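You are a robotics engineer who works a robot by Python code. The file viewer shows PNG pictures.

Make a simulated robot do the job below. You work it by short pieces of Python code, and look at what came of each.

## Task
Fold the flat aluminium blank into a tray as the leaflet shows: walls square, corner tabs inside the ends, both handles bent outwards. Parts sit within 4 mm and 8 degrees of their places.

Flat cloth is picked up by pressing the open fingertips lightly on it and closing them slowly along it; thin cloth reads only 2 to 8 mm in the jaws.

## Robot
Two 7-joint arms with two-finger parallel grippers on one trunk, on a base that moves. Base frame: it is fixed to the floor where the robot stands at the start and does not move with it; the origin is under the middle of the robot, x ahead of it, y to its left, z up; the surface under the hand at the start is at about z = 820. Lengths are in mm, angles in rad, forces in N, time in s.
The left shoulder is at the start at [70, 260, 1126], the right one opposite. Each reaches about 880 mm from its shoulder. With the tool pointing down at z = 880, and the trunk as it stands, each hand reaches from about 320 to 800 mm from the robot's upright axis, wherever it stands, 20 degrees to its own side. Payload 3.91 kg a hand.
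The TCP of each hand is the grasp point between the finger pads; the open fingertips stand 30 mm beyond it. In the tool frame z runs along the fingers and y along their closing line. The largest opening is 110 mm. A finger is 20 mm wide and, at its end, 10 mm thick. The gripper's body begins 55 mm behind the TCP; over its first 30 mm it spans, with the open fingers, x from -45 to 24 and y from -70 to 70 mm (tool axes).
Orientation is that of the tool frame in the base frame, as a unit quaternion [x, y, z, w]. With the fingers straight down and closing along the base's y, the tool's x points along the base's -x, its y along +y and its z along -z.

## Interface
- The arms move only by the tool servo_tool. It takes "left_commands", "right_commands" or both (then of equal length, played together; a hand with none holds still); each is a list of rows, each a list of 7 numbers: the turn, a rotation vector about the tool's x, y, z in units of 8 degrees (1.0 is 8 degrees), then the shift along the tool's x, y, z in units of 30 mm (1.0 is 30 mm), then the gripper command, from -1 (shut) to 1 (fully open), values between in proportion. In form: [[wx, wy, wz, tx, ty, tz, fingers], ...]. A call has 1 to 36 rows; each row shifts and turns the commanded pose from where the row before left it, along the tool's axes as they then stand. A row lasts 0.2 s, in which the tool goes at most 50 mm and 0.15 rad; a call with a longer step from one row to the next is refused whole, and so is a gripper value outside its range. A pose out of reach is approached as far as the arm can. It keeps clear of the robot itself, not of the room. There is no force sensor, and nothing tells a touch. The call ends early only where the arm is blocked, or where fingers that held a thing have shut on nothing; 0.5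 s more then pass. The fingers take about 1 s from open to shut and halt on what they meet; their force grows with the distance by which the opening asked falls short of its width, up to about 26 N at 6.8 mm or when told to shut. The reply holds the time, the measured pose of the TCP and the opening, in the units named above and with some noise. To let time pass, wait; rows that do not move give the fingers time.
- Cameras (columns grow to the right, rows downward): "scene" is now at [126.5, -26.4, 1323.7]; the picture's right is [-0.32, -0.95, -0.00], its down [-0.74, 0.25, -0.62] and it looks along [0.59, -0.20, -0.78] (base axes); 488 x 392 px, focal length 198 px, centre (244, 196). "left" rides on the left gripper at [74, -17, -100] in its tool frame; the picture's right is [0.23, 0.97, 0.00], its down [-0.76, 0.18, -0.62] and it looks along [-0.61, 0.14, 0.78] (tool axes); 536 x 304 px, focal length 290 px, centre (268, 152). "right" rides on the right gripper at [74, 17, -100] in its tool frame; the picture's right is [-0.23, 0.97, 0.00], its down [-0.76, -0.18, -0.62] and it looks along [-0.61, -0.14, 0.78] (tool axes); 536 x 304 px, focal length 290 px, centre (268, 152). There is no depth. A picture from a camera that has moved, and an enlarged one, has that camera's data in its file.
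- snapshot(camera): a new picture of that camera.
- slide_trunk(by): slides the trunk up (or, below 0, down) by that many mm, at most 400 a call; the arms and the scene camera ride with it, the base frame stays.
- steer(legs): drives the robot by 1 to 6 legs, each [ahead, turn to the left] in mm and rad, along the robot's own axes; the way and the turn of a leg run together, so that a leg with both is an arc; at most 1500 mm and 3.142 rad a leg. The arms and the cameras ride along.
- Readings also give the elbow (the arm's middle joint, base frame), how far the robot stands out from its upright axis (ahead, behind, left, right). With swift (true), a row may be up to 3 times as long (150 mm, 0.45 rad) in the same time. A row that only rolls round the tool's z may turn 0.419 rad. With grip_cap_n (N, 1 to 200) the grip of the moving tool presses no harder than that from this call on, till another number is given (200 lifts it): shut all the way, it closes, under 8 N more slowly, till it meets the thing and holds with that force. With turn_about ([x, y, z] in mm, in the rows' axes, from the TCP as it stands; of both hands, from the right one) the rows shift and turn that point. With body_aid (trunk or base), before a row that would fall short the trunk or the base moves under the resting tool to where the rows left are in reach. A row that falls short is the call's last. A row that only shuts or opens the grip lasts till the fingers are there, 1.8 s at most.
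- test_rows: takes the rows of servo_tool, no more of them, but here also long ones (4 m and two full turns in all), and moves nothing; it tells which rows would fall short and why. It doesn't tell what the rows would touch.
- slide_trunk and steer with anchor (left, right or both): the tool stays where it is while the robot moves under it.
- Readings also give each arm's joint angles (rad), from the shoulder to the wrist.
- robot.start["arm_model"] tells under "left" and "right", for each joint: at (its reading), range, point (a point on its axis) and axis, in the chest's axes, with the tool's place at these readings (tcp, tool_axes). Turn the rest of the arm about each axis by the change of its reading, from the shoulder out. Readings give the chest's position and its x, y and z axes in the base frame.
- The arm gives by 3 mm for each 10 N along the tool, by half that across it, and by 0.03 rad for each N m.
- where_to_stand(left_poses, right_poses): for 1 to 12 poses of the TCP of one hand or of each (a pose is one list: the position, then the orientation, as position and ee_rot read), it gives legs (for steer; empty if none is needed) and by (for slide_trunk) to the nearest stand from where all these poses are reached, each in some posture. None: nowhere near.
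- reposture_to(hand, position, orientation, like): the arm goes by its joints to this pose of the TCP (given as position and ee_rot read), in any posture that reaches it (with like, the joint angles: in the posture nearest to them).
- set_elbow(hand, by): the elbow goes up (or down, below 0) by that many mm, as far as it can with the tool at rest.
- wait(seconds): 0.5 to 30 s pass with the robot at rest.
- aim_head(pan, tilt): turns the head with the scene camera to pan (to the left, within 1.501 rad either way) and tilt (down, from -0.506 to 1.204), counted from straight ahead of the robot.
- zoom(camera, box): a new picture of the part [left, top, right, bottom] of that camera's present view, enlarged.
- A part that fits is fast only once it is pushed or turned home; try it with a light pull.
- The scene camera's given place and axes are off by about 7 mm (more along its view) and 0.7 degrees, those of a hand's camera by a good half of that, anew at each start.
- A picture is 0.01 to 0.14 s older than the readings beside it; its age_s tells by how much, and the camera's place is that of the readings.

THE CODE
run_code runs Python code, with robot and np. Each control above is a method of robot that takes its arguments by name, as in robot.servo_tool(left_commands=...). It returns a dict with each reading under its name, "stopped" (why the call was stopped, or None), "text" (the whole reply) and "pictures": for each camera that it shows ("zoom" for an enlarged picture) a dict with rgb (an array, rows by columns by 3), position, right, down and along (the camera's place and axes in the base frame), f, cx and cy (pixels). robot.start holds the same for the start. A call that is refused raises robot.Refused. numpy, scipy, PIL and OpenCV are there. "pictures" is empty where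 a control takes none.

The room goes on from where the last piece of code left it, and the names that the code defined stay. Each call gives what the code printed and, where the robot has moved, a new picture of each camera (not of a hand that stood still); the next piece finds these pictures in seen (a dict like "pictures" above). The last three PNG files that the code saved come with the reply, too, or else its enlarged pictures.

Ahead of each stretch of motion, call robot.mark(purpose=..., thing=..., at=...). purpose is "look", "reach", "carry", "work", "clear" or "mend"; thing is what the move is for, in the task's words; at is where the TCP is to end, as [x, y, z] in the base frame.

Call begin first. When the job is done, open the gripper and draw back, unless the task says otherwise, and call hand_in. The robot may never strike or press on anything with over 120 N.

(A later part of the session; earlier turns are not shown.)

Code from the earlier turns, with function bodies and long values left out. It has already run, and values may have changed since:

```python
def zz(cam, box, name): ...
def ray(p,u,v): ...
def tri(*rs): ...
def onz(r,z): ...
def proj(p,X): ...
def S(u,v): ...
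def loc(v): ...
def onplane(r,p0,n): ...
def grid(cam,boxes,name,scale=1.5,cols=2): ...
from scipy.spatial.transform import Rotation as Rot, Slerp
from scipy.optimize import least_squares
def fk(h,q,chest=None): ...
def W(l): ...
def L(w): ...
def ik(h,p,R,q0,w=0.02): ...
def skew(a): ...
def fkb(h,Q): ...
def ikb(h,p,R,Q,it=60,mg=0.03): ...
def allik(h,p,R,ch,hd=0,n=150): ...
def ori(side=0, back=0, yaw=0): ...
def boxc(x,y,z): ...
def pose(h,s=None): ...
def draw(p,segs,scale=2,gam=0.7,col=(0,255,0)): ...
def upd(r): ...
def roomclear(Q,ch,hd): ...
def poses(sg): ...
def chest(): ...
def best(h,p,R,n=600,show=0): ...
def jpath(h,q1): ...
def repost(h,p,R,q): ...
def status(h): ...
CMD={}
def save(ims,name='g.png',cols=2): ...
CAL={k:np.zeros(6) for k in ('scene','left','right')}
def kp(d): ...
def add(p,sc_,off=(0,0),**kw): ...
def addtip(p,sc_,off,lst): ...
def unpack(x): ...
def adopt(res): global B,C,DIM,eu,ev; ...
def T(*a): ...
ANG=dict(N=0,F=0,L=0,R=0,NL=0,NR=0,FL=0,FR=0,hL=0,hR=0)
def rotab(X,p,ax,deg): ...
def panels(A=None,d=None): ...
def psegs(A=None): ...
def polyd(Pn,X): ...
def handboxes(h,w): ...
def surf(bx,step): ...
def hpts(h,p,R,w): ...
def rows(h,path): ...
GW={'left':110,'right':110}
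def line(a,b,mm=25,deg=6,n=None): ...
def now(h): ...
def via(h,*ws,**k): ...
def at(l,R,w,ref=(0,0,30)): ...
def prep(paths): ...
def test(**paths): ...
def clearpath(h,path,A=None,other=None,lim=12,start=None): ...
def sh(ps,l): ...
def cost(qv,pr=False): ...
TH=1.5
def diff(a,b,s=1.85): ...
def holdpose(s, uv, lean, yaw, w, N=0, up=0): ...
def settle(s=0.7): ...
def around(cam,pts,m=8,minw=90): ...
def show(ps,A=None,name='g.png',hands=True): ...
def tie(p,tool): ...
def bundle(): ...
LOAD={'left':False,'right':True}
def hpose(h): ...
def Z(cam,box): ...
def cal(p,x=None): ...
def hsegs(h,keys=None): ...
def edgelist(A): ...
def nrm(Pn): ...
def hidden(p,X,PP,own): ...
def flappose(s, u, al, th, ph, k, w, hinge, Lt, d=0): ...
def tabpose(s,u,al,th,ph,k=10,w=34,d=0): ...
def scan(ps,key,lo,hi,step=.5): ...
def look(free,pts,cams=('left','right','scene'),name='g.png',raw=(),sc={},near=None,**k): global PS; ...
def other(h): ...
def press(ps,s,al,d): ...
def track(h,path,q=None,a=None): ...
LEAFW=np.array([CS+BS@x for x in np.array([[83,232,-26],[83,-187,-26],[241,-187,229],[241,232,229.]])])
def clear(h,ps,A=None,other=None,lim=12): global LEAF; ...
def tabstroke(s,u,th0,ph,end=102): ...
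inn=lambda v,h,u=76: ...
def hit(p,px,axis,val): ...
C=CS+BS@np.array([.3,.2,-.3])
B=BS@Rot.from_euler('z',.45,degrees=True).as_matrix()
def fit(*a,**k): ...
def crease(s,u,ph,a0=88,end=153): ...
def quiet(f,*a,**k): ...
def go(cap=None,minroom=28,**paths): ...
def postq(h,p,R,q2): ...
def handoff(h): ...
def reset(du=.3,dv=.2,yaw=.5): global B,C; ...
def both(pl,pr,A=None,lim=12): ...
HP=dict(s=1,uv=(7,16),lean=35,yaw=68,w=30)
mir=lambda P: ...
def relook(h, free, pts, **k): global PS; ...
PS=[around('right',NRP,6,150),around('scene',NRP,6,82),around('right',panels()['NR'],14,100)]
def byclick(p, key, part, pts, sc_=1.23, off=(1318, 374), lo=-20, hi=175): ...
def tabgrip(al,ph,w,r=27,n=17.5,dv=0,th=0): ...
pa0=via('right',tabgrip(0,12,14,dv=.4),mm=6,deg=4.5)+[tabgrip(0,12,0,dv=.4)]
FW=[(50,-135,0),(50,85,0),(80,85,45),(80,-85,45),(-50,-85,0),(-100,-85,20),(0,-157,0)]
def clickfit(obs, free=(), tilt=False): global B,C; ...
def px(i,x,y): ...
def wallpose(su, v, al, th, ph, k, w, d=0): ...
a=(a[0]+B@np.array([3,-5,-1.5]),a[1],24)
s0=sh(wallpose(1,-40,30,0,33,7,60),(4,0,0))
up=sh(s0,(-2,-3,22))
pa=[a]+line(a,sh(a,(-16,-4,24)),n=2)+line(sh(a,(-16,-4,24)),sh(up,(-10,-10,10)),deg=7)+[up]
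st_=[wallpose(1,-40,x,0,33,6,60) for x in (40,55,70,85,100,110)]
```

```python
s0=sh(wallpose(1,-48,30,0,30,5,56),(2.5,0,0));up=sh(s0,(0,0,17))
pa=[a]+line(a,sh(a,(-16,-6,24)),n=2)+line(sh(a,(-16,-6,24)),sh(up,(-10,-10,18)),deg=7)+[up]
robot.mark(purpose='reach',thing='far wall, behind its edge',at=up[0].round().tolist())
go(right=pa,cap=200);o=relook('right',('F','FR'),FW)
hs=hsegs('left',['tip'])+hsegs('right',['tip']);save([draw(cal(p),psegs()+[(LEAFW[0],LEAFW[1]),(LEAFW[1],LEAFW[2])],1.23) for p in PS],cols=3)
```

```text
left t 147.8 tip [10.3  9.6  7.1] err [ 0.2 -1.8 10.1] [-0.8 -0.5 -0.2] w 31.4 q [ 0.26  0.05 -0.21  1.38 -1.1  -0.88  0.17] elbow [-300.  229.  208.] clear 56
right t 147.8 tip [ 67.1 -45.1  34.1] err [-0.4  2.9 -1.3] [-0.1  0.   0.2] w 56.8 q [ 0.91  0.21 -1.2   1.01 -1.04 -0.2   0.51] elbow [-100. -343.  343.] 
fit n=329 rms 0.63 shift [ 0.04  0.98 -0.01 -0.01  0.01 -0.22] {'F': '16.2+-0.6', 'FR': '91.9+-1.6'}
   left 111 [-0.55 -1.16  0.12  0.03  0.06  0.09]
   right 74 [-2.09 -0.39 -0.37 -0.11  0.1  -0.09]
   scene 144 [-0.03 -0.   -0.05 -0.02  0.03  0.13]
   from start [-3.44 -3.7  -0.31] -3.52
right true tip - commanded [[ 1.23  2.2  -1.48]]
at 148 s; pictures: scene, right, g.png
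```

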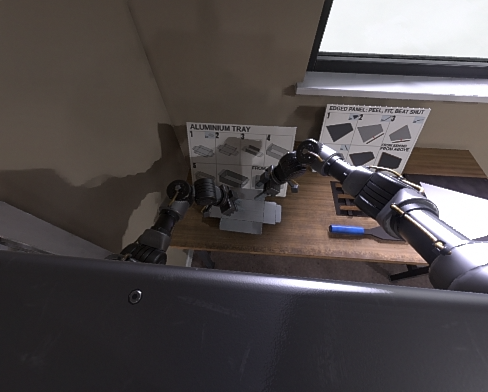

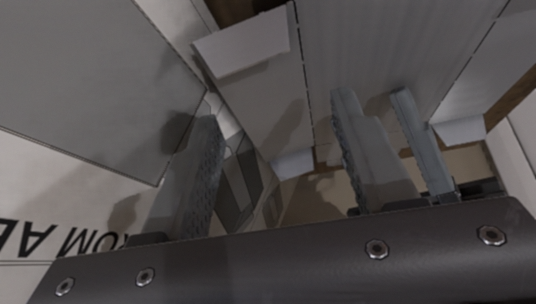

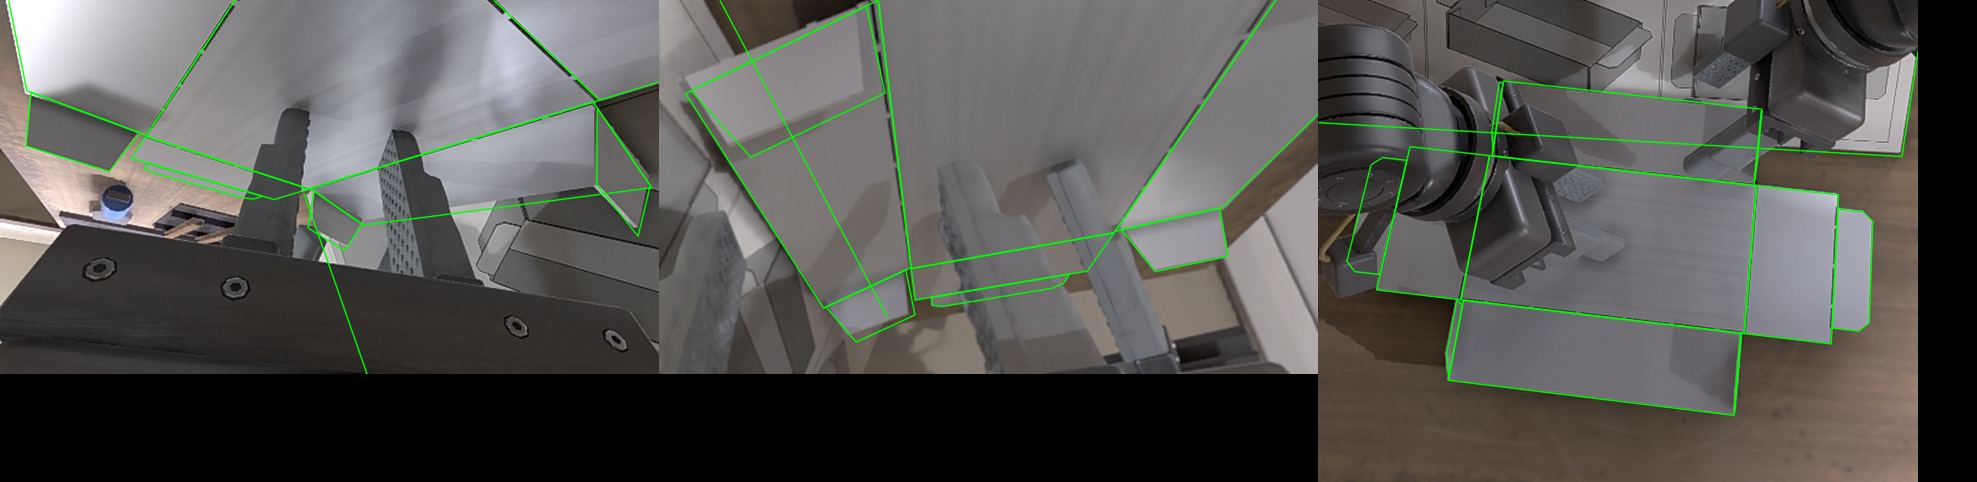

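```python
ANG['F']=scan(PS,'F',5,25);fit(PS,('F','FR','FL','N'))
CMD['right']=(CMD['right'][0]+B@(.6*o),CMD['right'][1])
VN=-38;a=now('right');s0=wallpose(-1,VN,-3,36,26,11,34);pre=sh(s0,(-8,0,2))
pa=via('right',sh(a,(-25,-4,14)),sh(pre,(2,-4,42)),sh(pre,(-6,0,16)),pre,mm=24,deg=5)
print(clearpath('right',pa,other=other('right')));print(clear('right',s0,other=other('right')))
SEQ=[(-3,36,11,0),(5,36,11,1),(14,36,10.5,2),(24,35,10,2),(34,33,9,2),(44,30,8,2),(54,27,7,2),(64,23,6,2),(73,19,5,2),(82,16,4,2),(90,15,4,2)]
st_=[wallpose(-1,VN,al,th,26,k,34,d) for al,th,k,d in SEQ]
for x,ps in list(zip(SEQ,st_))[4::3]: print(x,clear('right',ps,{'N':x[0]},other('right')),{k:v for k,v in clear('left',other('right'),{'N':x[0]+15}).items() if 'base' not in k})
track('right',pa+st_);test(right=pa+st_);print(L(hpose('left')[0]+hpose('left')[1]@[9.5,0,30]))
```

```text
scan F [(10.5, 0.613), (14.0, 0.607), (12.0, 0.603)]
fit n=414 rms 0.57 shift [ 0.    0.01 -0.01  0.01 -0.01  0.15] {'F': '10.5+-0.3', 'FR': '91.6+-1.3', 'FL': '95.4+-0.6', 'N': '-1.8+-0.4'}
   left 140 [-0.92 -0.7  -0.1   0.16  0.22 -0.05]
   right 118 [-0.18  0.58 -0.8   0.07 -0.17 -0.02]
   scene 156 [-0.02 -0.02  0.01 -0.02  0.03  0.02]
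   from start [-3.43 -3.69 -0.31] -3.37
{'tip+1:other': 44, 'tip-1:other': 44, 'tip+1:N': 2.5, 'tip-1:N': 6.1, 'tip+1:table': 8.6}
{'tip+1:N': 0.2, 'tip+1:table': 6.6, 'fin+1:N': 7.6, 'tip-1:base': 10.3, 'tip-1:N': 3.9}
(34, 33, 9, 2) {'tip+1:N': -0.7, 'fin+1:N': 11.5} {}
(64, 23, 6, 2) {'tip+1:N': -0.6, 'tip-1:other': 41} {}
(90, 15, 4, 2) {'tip+1:N': -0.7, 'tip-1:other': 39} {'fin-1:N': 2.5}
end q [ 0.66  0.35 -1.17  1.7  -0.93 -0.77  0.64] elbow [-172. -404.  283.] room 
24 rows: every row is in reach
[ 8.27 15.68  1.53]
at 148 s; pictures: scene
```

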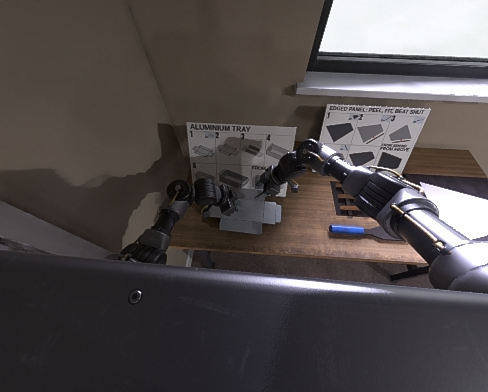

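```python
ANG['FL']=93
s0=wallpose(-1,VN,-1,36,26,10,38);pre=sh(s0,(-8,0,1));a=now('right')
pa=via('right',sh(a,(-25,-4,14)),sh(pre,(2,-4,42)),sh(pre,(-8,0,16)),pre,mm=24,deg=5)
robot.mark(purpose='reach',thing='near wall, under its edge',at=pre[0].round().tolist())
l=now('left');go(right=pa,left=[(l[0]+(holdpose(**HP,N=8)[0]-holdpose(**HP)[0]),l[1],l[2])])
NW=[(-100,-85,0),(-100,85,20),(50,85,0),(50,-85,0),(-50,-85,50),(-50,85,50)]
o=relook('right',('N','F'),NW);CMD['right']=(CMD['right'][0]+B@(.6*o),CMD['right'][1])
save([draw(cal(p),psegs(),1.23) for p in PS],'a1.png',cols=3)
SEQ[0]=(-1,36,10,0)
pa=[wallpose(-1,VN,al,th,26,k,38,d) for al,th,k,d in SEQ[:6]]
robot.mark(purpose='work',thing='near wall',at=pa[-1][0].round().tolist())
go(right=pa);LOAD['right']=True;ANG['N']=40
look(('N','F'),NW,raw=('right','left','scene'),sc={'N':(20,55)});handoff('right');handoff('left')
```

```text
left t 150.7 tip [11.8  8.7  7.1] err [ 0.2 -1.2 12. ] [-1.  -0.5 -0.2] w 31.4 q [ 0.26  0.06 -0.21  1.37 -1.09 -0.88  0.16] elbow [-299.  228.  208.] clear 56
right t 150.7 tip [-86.8 -36.2   3.2] err [-0.7  1.6  1.4] [ 0.2 -0.1  0.3] w 37.9 q [ 0.48  0.42 -1.64  1.77  0.32 -0.9  -0.24] elbow [-238. -427.  248.] 
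fit n=329 rms 0.59 shift [ 0.17  0.48 -0.04 -0.01  0.   -0.04] {'N': '-2.0+-0.3', 'F': '10.6+-0.3'}
   left 119 [-0.27 -1.08 -0.17  0.1   0.13  0.14]
   right 85 [-1.02 -0.11 -0.42  0.05 -0.07 -0.07]
   scene 125 [-0.01 -0.02 -0.04  0.    0.01  0.02]
   from start [-2.9  -3.35 -0.34] -3.34
right true tip - commanded [[0.29 1.02 1.99]]
left t 152.4 tip [11.4  8.   6.7] err [ 0.2 -1.6 11.6] [-0.9 -0.6  0.1] w 31.4 q [ 0.26  0.06 -0.21  1.37 -1.09 -0.88  0.16] elbow [-299.  228.  208.] clear 56
right t 152.4 tip [-68.3 -39.7  35.6] err [-4.2 -1.8 -1.6] [ 0.  -0.1  0.3] w 38.6 q [ 0.54  0.45 -1.44  1.85 -0.18 -0.96  0.1 ] elbow [-215. -436.  261.] 
scan N [(40.0, 0.942), (32.5, 0.377), (29.5, 0.357)]
fit n=265 rms 0.53 shift [-0.02 -0.02  0.02 -0.    0.01 -0.  ] {'N': '40.0+-0.3', 'F': '10.7+-0.3'}
   left 101 [ 0.29 -0.78 -0.5  -0.02  0.11  0.03]
   right 83 [-0.38 -0.18 -0.58  0.02 -0.1   0.01]
   scene 81 [ 0.02 -0.05  0.01  0.01  0.    0.04]
   from start [-2.39 -3.41 -0.28] -3.16
right true tip - commanded [[-3.8  -2.44 -1.35]]
left true tip - commanded [[ 0.48 -1.14 11.25]]
at 152 s; pictures: scene, right, a1.png, g.png
```

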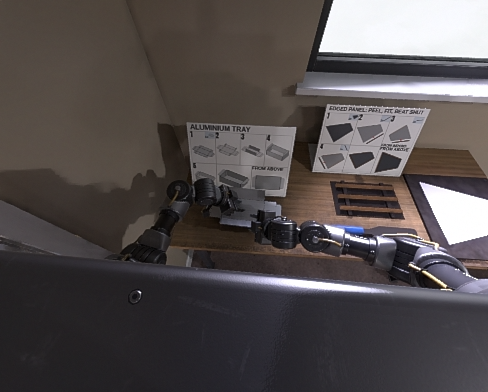

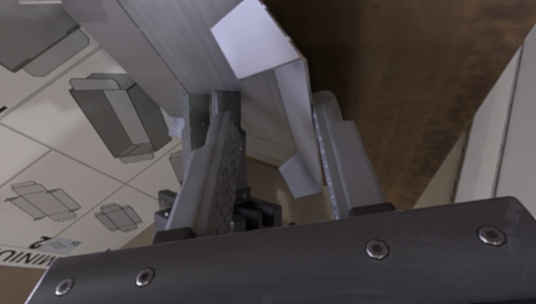

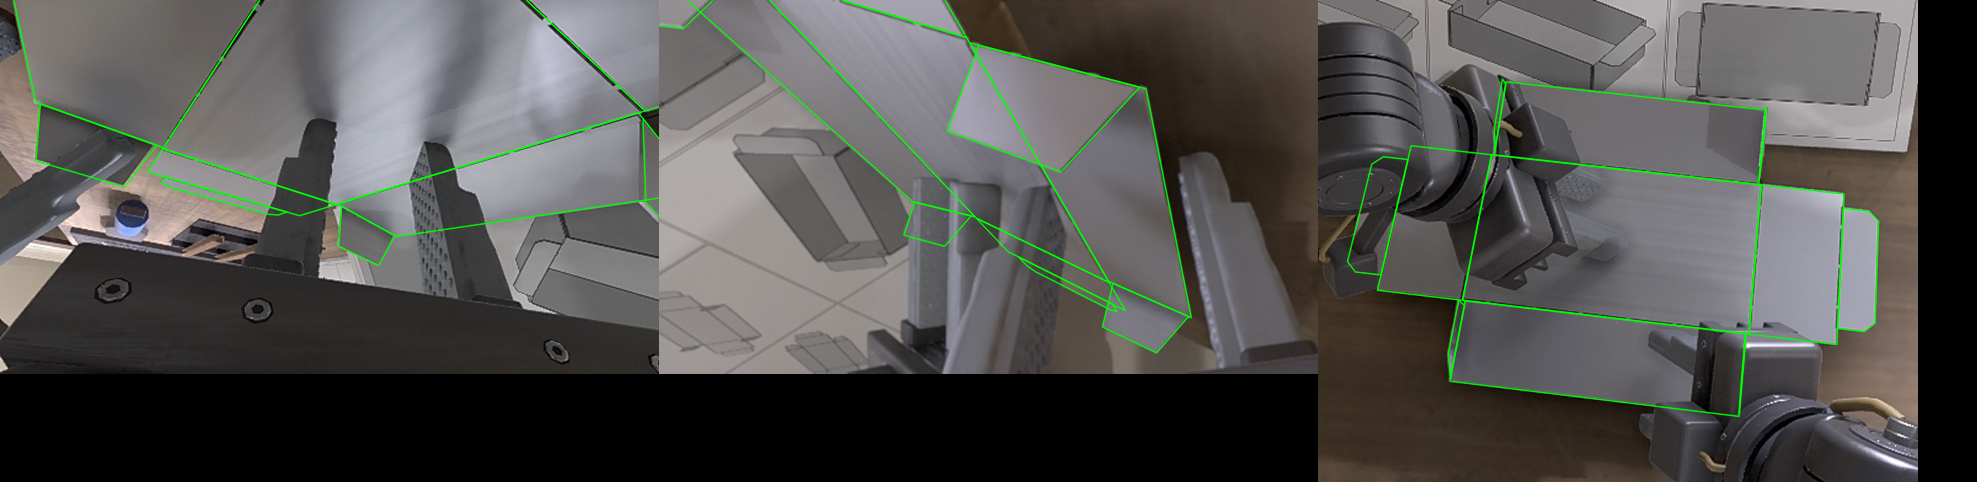

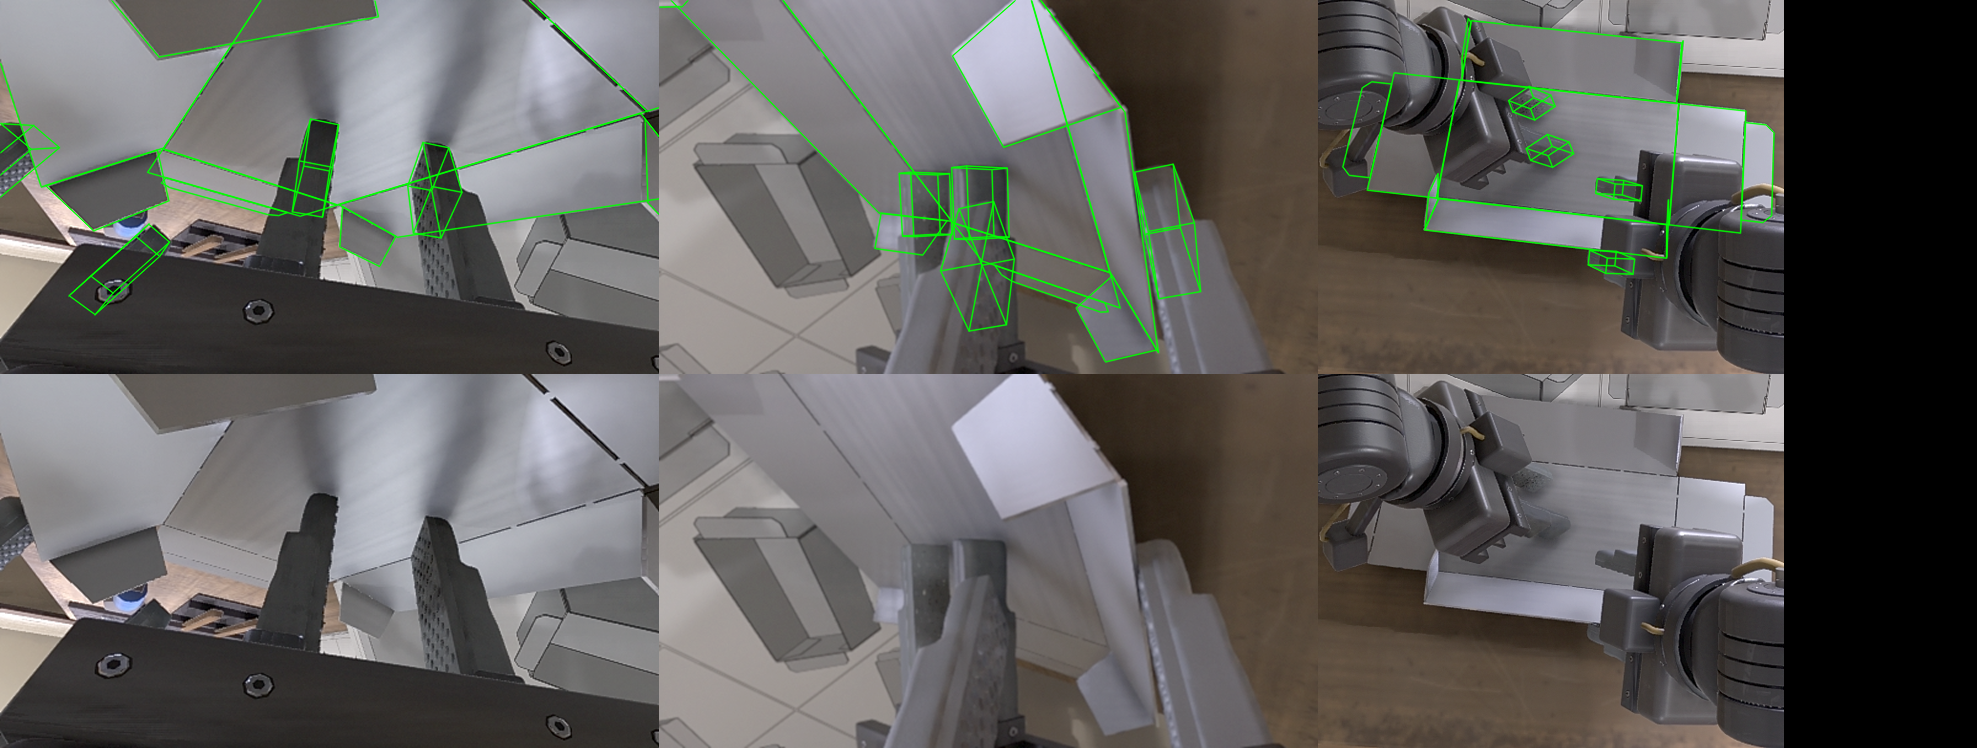

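```python
pa=[wallpose(-1,VN,al,th,26,k,38,3.5) for al,th,k,d in SEQ[6:]]
robot.mark(purpose='work',thing='near wall',at=pa[-1][0].round().tolist())
go(right=pa);ANG['N']=86
look(('N','F'),NW,raw=('right','left','scene'),sc={'N':(65,98)});handoff('right');handoff('left')
```

```text
left t 153.9 tip [11.1  8.   6.7] err [ 0.4 -1.5 11.6] [-1.1 -0.6 -0.1] w 31.4 q [ 0.26  0.06 -0.21  1.37 -1.09 -0.87  0.16] elbow [-299.  229.  208.] clear 56
right t 153.9 tip [-33.8 -38.7  47.8] err [-3.9 -0.7 -1.8] [0.  0.1 0.2] w 38.6 q [ 0.66  0.35 -1.17  1.68 -0.93 -0.76  0.63] elbow [-170. -403.  283.] 
scan N [(89.5, 0.565), (88.0, 0.552), (66.0, 0.384)]
fit n=161 rms 0.57 shift [-1.86 -0.35  0.04 -0.01 -0.   -0.03] {'N': '89.8+-0.3', 'F': '10.5+-0.3'}
   left 78 [ 0.12 -0.95 -0.43  0.03  0.07  0.12]
   right 64 [-0.46 -0.37 -0.34 -0.03 -0.    0.13]
   scene 19 [ 0.01  0.04  0.18 -0.03  0.    0.01]
   from start [-2.93 -3.38 -0.26] -3.11
right true tip - commanded [[-3.7  -1.15 -1.85]]
left true tip - commanded [[ 0.37 -1.31 11.04]]
at 154 s; pictures: scene, right, g.png
```

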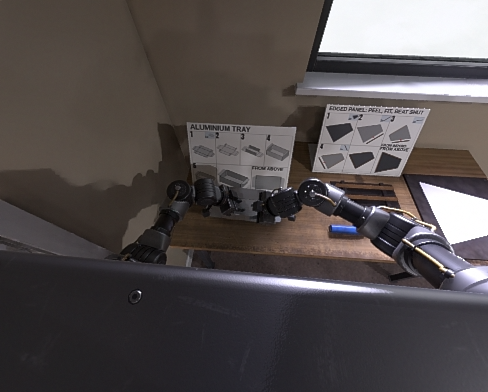

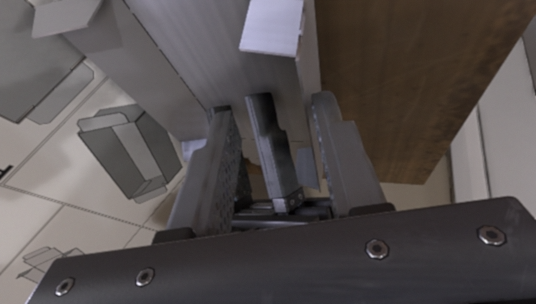

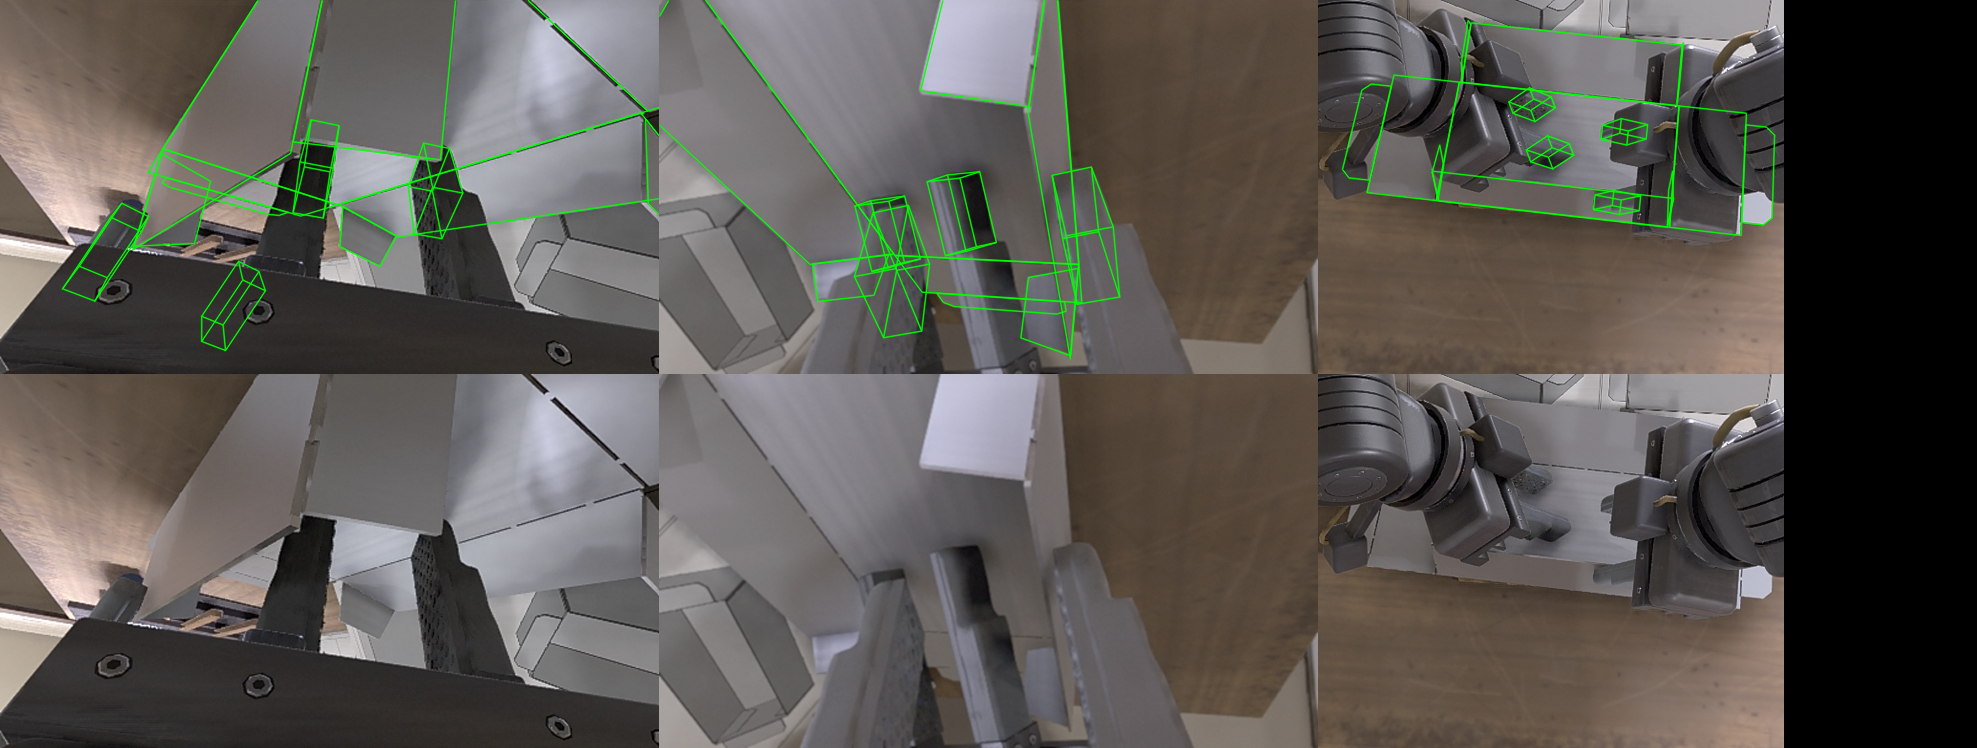

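```python
upd(robot.wait(seconds=4))
pa=[wallpose(-1,VN,al,15,26,4,38,0) for al in (88,78,68)]
robot.mark(purpose='clear',thing='near wall',at=pa[-1][0].round().tolist())
go(right=pa);ANG['N']=72
look(('N','F'),NW,raw=('right','left','scene'),sc={'N':(55,95)},move=False);handoff('right')
```

```text
left t 158.9 tip [11.3  7.2  5.9] err [ 0.  -2.5 10.8] [-0.9 -0.6  0.2] w 31.4 q [ 0.26  0.06 -0.21  1.37 -1.09 -0.88  0.16] elbow [-298.  229.  208.] clear 56
right t 158.9 tip [-51.7 -37.9  44.9] err [-2.   0.1 -1.1] [0.  0.1 0.3] w 37.6 q [ 0.63  0.37 -1.19  1.74 -0.92 -0.8   0.64] elbow [-179. -409.  277.] 
scan N [(64.0, 0.755), (66.5, 0.639), (68.0, 0.548)]
fit n=201 rms 0.67 shift [ 0.   -0.   -0.   -0.02 -0.    0.02] {'N': '65.0+-0.3', 'F': '10.4+-0.3'}
   left 98 [ 0.86  0.15 -1.5   0.12 -0.01  0.01]
   right 79 [ 0.49 -0.35 -1.1  -0.06 -0.19  0.03]
   scene 24 [ 0.02  0.04  0.4  -0.06  0.    0.05]
   from start [-2.93 -3.4  -0.3 ] -3.08
right true tip - commanded [[-2.34 -0.93 -0.92]]
at 159 s; pictures: scene, right, g.png
```

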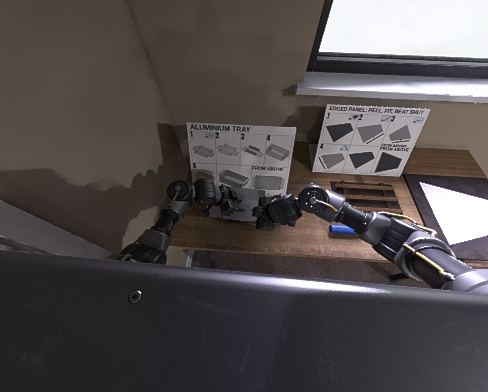

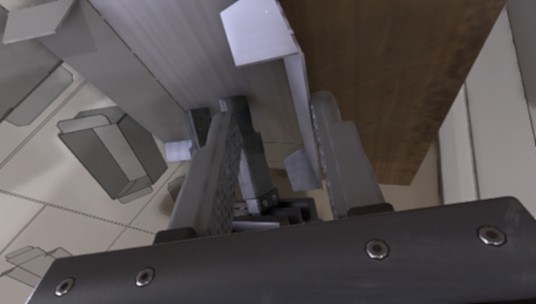

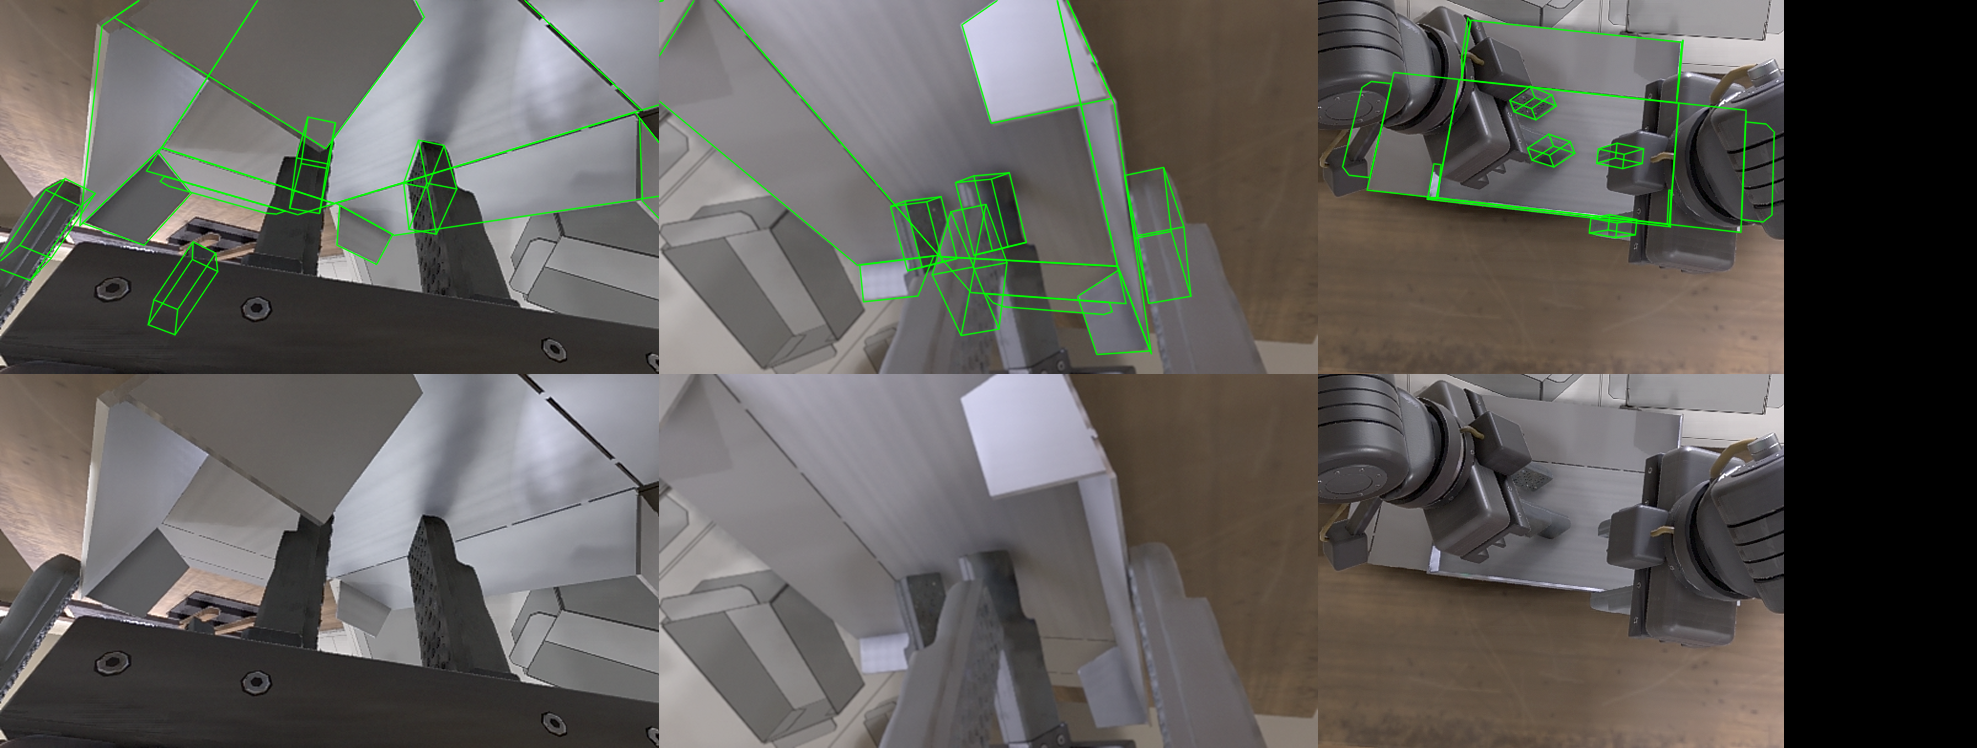

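```python
pa=[wallpose(-1,VN,al,15,26,4,38,0) for al in (59,50,43)]
go(right=pa);ANG['N']=52
look(('N','F'),NW,raw=('right',),sc={'N':(35,70)},move=False);handoff('right')
```

```text
left t 160.1 tip [11.4  7.2  5.9] err [ 0.1 -2.4 10.8] [-0.9 -0.6  0.1] w 31.4 q [ 0.26  0.06 -0.21  1.37 -1.09 -0.88  0.16] elbow [-298.  230.  208.] clear 56
right t 160.1 tip [-69.7 -39.7  32.6] err [-2.6 -1.7 -1. ] [ 0.1 -0.   0.1] w 37.7 q [ 0.58  0.38 -1.21  1.75 -0.85 -0.83  0.59] elbow [-195. -412.  266.] 
scan N [(50.0, 0.694), (67.0, 0.448), (41.5, 0.348)]
fit n=240 rms 0.63 shift [ 0.   -0.01  0.   -0.    0.    0.01] {'N': '49.1+-0.3', 'F': '10.6+-0.3'}
   left 95 [ 0.4  -0.09 -1.62  0.06  0.04  0.01]
   right 100 [ 0.33 -0.27  0.07  0.04 -0.02 -0.06]
   scene 45 [-0.    0.21 -0.11 -0.06  0.02  0.08]
   from start [-2.95 -3.41 -0.3 ] -3.09
right true tip - commanded [[-2.76 -1.75 -1.41]]
at 160 s; pictures: scene, right, g.png
```

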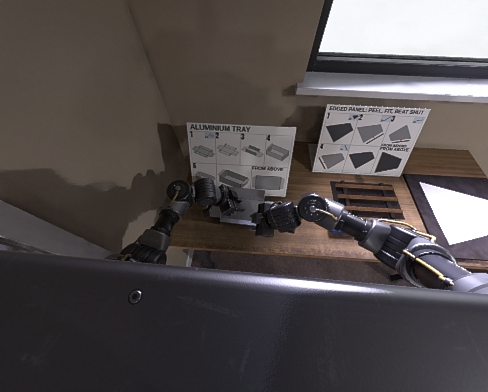

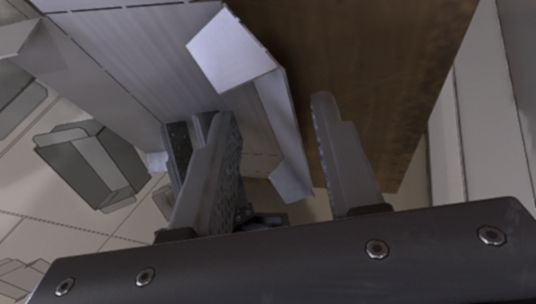

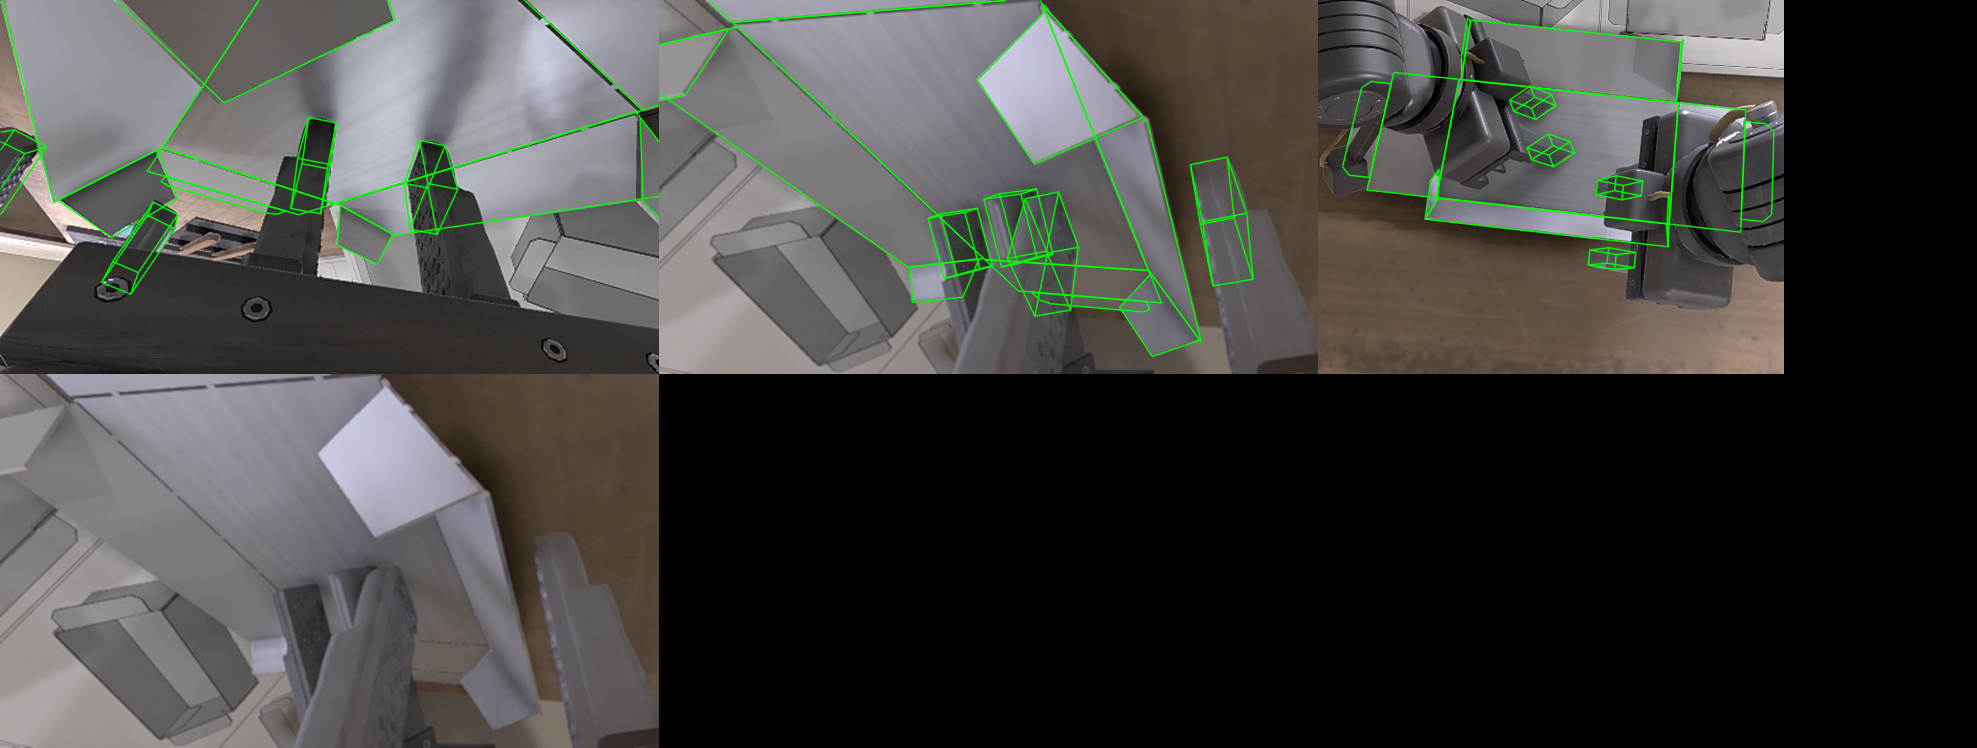

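```python
CMD['right']=(CMD['right'][0]+B@np.array([-2,-1.2,-1]),CMD['right'][1])
def wallin(su,v,al,th,ph,w,r=42,d=0):
    # inner pad's lowest corner on the long wall's inner face
    a=np.radians(al);F=np.array([DIM[0],-TH/2])+r*np.array([np.cos(a),np.sin(a)])+(TH/2-d)*np.array([-np.sin(a),np.cos(a)])
    R=B@Rot.from_euler('y',su*th,degrees=True).as_matrix()@B.T@ori(0,ph,90)
    return at((su*F[0],v,F[1]),R,w,(9.5,su*w/2,30))
def meas(key,lo,hi,pts,h='right',extra=()):
    global PS
    ld=LOAD[h];LOAD[h]=True;ANG[key]=(lo+hi)/2
    PS=[around(c_,pts,6,82 if c_=='scene' else 150) for c_ in ('left','right','scene')]
    ANG[key]=quiet(scan,PS,key,lo,hi,1);quiet(fit,PS,(key,)+extra,move=False);ANG[key]=scan(PS,key,lo,hi,1);quiet(fit,PS,(key,)+extra,move=False,rng_mm=(1.5,1,.8))
    LOAD[h]=ld;print('==>',{k:round(ANG[k],1) for k in (key,)+extra},'hand off',quiet(handoff,h))
    return [draw(cal(p),psegs(),.92 if p['cam']!='scene' else .714) for p in PS]
_status=status
def status(h):
    if VERB: _status(h)
VERB=False
pa=via('right',wallin(-1,VN,58,15,26,38),mm=16)+[wallin(-1,VN,a,15,26,38,d=1) for a in (48,36,24)]
robot.mark(purpose='work',thing='near wall',at=pa[-1][0].round().tolist())
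go(right=pa);i1=meas('N',12,40,NW)
go(right=[wallin(-1,VN,a,15,26,38) for a in (36,48,60)]);i2=meas('N',18,55,NW)
save([i1[0],i1[1],i2[0],i2[1]],cols=4)
```

```text
scan N [(25.0, 1.009), (32.0, 0.443), (38.0, 0.44)]
==> {'N': 24.7} hand off [ 0.99 -0.97  2.34]
scan N [(37.0, 0.891), (31.0, 0.456), (26.0, 0.428)]
==> {'N': 37.4} hand off [1.12 0.18 1.28]
at 162 s; pictures: scene, right, g.png
```

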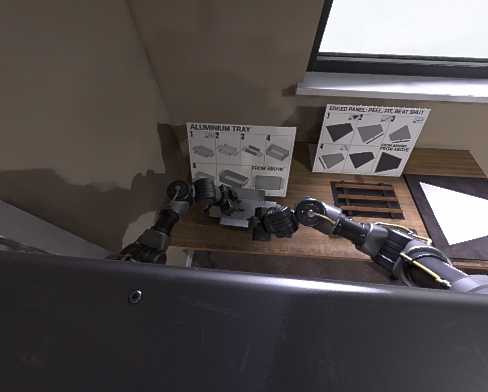

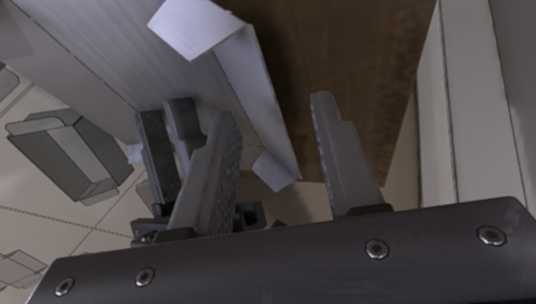

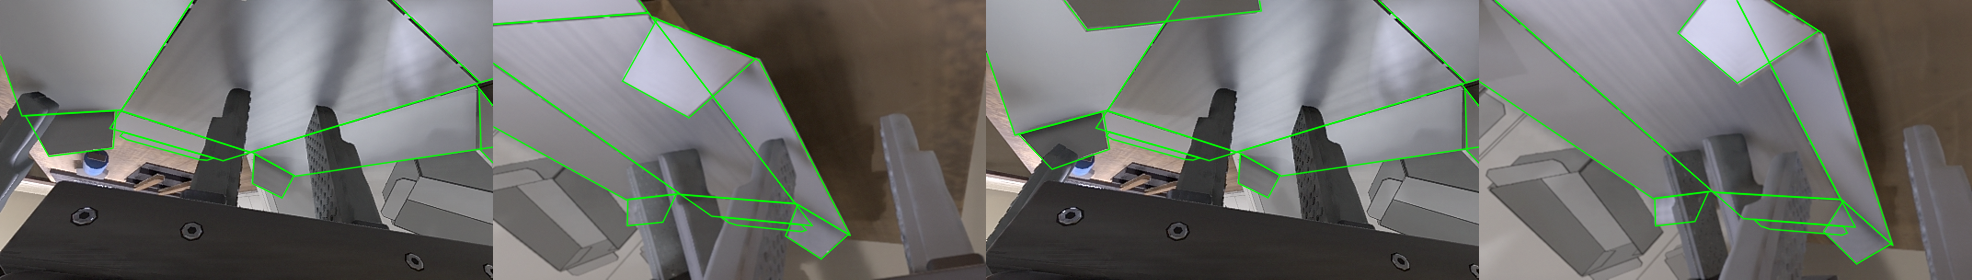

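```python
pa=[wallpose(-1,VN,al,15,26,4,38,d) for al,d in ((36,0),(48,1),(62,1),(76,1.5),(90,1.5),(101,1.5))]
robot.mark(purpose='work',thing='near wall',at=pa[-1][0].round().tolist())
go(right=pa);upd(robot.wait(seconds=3));i1=meas('N',90,110,NW)
go(right=[wallpose(-1,VN,al,15,26,4,38,0) for al in (94,84,73,62)]);i2=meas('N',52,100,NW)
save([i1[0],i1[1],i2[0],i2[1]],cols=4)
```

```text
scan N [(102.0, 0.782), (109.0, 0.423)]
==> {'N': 102.0} hand off [-0.62 -0.86  1.11]
scan N [(63.0, 0.893), (68.0, 0.472), (72.0, 0.282)]
==> {'N': 63.6} hand off [1.21 1.82 1.2 ]
at 168 s; pictures: scene, right, g.png
```

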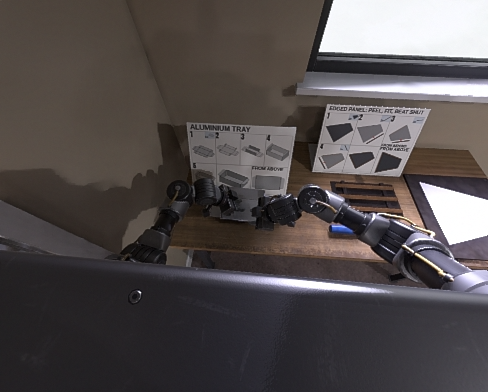

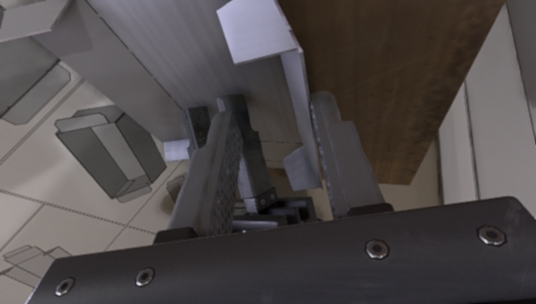

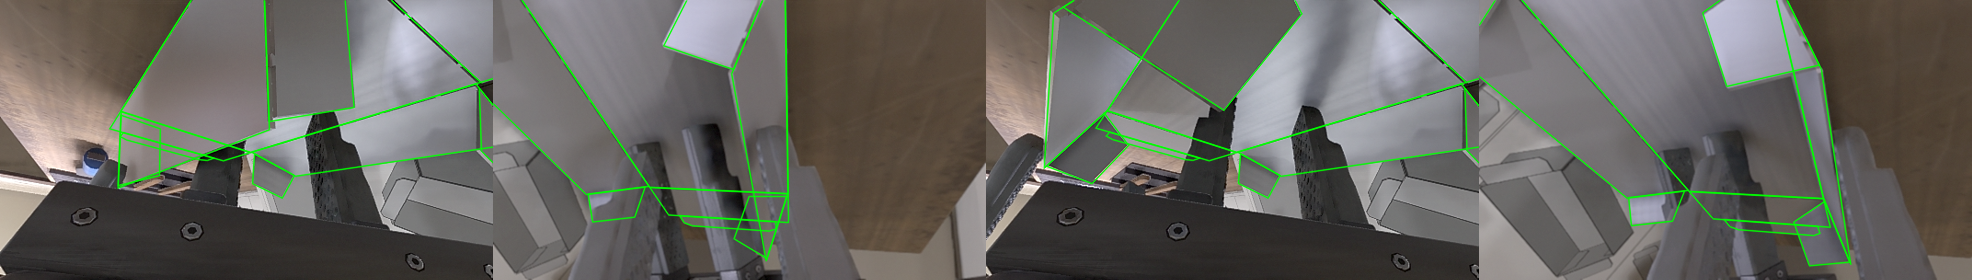

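```python
go(right=[wallpose(-1,VN,al,15,26,4,38,0) for al in (55,49)]);i2=meas('N',45,70,NW)
save(i2,cols=3)
```

```text
scan N [(56.0, 0.883), (67.0, 0.449), (62.0, 0.278)]
==> {'N': 56.5} hand off [0.94 1.36 0.67]
at 169 s; pictures: scene, right, g.png
```

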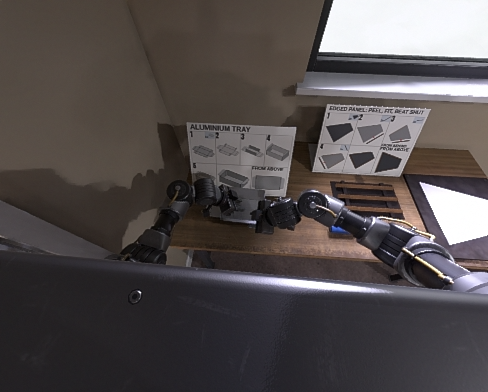

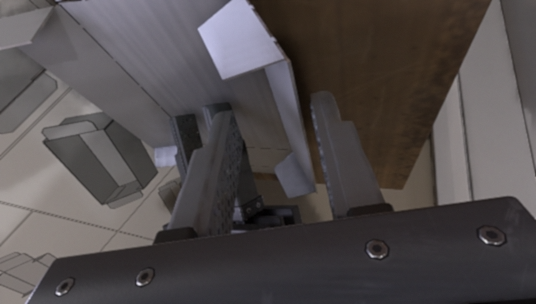

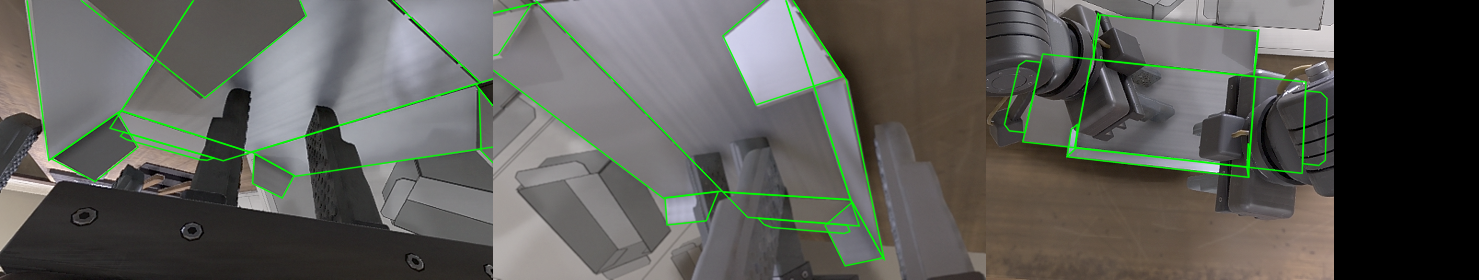

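```python
CMD['right']=(CMD['right'][0]+B@np.array([.8,.8,.7]),CMD['right'][1])
for HPn in (dict(s=1,uv=(26,14),lean=35,yaw=72,w=14),dict(s=1,uv=(25,20),lean=35,yaw=75,w=16)):
    hp=holdpose(**HPn);print(HPn);out={}
    for al in range(100,166,5):
        for k,v in clear('left',hp,{'N':al}).items(): out[k]=min(v,out.get(k,99))
    print(out)
    for al,w in ((115,14),(140,14),(160,14)): print(al,clear('right',wallpose(-1,VN,al,15,26,4,w,1),{'N':al},hp))
    track('left',via('left',hp))
```

```text
{'s': 1, 'uv': (26, 14), 'lean': 35, 'yaw': 72, 'w': 14}
{'tip+1:base': -0.5, 'tip+1:F': 6.4, 'tip-1:base': -0.5, 'fin-1:N': 4.6, 'tip-1:N': 7.9}
115 {'tip+1:N': -0.7, 'tip-1:N': 8.2, 'tip-1:other': 43}
140 {'tip+1:N': -0.6, 'tip+1:other': 44, 'tip-1:N': 6.0, 'tip-1:other': 36}
160 {'tip+1:base': 10.4, 'tip+1:N': -0.7, 'tip+1:other': 37, 'tip-1:N': 5.1, 'tip-1:other': 28}
end q [ 0.39  0.06 -0.23  1.2  -1.18 -0.83  0.1 ] elbow [-259.  233.  226.] room [68. 82.]
{'s': 1, 'uv': (25, 20), 'lean': 35, 'yaw': 75, 'w': 16}
{'tip+1:base': -0.5, 'tip+1:F': 6.3, 'tip-1:base': -0.5, 'fin-1:N': 3.3, 'tip-1:N': 6.3}
115 {'tip+1:N': -0.7, 'tip-1:N': 8.2}
140 {'tip+1:N': -0.6, 'tip-1:N': 6.0, 'tip-1:other': 41}
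160 {'tip+1:base': 10.4, 'tip+1:N': -0.7, 'tip+1:other': 39, 'tip-1:N': 5.1, 'tip-1:other': 33}
end q [ 0.41  0.07 -0.23  1.17 -1.22 -0.81  0.08] elbow [-251.  238.  230.] room [69. 85.]
at 169 s; pictures: none, as the robot has not moved
```

```python
def rehold(h,HPn,N=42,lift=7):
    t,R=pose(h);c0=CMD[h];a=(c0[0]+np.array([0,0,W((0,0,0))[2]-(c0[0]+c0[1]@[9.5,0,29.8])[2]])-c0[1][:,2]*[1,1,0]*4,c0[1],GW[h])
    up=holdpose(**HPn,up=lift)
    return line(now(h),a,n=2)+[sh(a,(0,0,lift))]+line(sh(a,(0,0,lift)),up,mm=14,deg=5)+line(up,holdpose(**HPn),n=2)+line(holdpose(**HPn),holdpose(**HPn,N=N),n=3)
HP=dict(s=1,uv=(26,21),lean=35,yaw=73,w=14)
pL=rehold('left',HP)
robot.mark(purpose='work',thing='base of the blank, holding it down',at=pL[-1][0].round().tolist())
VERB=True;go(left=pL);VERB=False
o=relook('right',('N',),NW)
pa=[wallpose(-1,VN,al,15,26,4,w,d) for al,d,w in ((50,0,24),(52,0,14),(62,1,14),(76,1.5,14),(90,1.5,14),(102,1.7,14),(108,1.8,14))]
robot.mark(purpose='work',thing='near wall',at=pa[-1][0].round().tolist())
go(right=pa);i1=meas('N',100,118,NW)
go(right=[wallpose(-1,VN,113,15,26,4,14,1.9)]);i2=meas('N',100,120,NW,extra=('NL','NR'))
save([i1[0],i1[1],i2[0],i2[1]]+[draw(p,[],.92) for p in PS[:2]]+[i2[2]],cols=4)
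```

```text
left t 171.4 tip [29.  14.1  5.1] err [-0.2  3.6 10.3] [-0.2 -0.2 -0. ] w 14.9 q [ 0.4   0.07 -0.23  1.19 -1.19 -0.81  0.09] elbow [-254.  242.  226.] clear 78
right t 171.4 tip [-63.5 -36.9  37.3] err [-0.7  0.2 -0.7] [0.1 0.  0.2] w 37.8 q [ 0.59  0.37 -1.18  1.75 -0.89 -0.82  0.6 ] elbow [-191. -406.  265.] 
fit n=238 rms 0.59 shift [ 0.65 -0.25 -0.04  0.02  0.02  0.05] {'N': '56.0+-0.3'}
   left 84 [ 0.01  0.21  0.48 -0.1   0.06 -0.01]
   right 88 [-0.52  1.04  0.4   0.07 -0.14 -0.15]
   scene 66 [ 0.    0.   -0.03 -0.05  0.04 -0.03]
   from start [-2.17 -4.11 -0.34] -2.83
right true tip - commanded [[0.17 0.8  0.12]]
scan N [(107.0, 0.905), (116.0, 0.231)]
==> {'N': 107.0} hand off [-2.59 -1.12  1.25]
scan N [(112.0, 0.832), (114.0, 0.677), (102.0, 0.243)]
==> {'N': 112.1, 'NL': 93.1, 'NR': 96.0} hand off [-2.54  0.12  1.48]
at 174 s; pictures: scene, right, left, g.png
```

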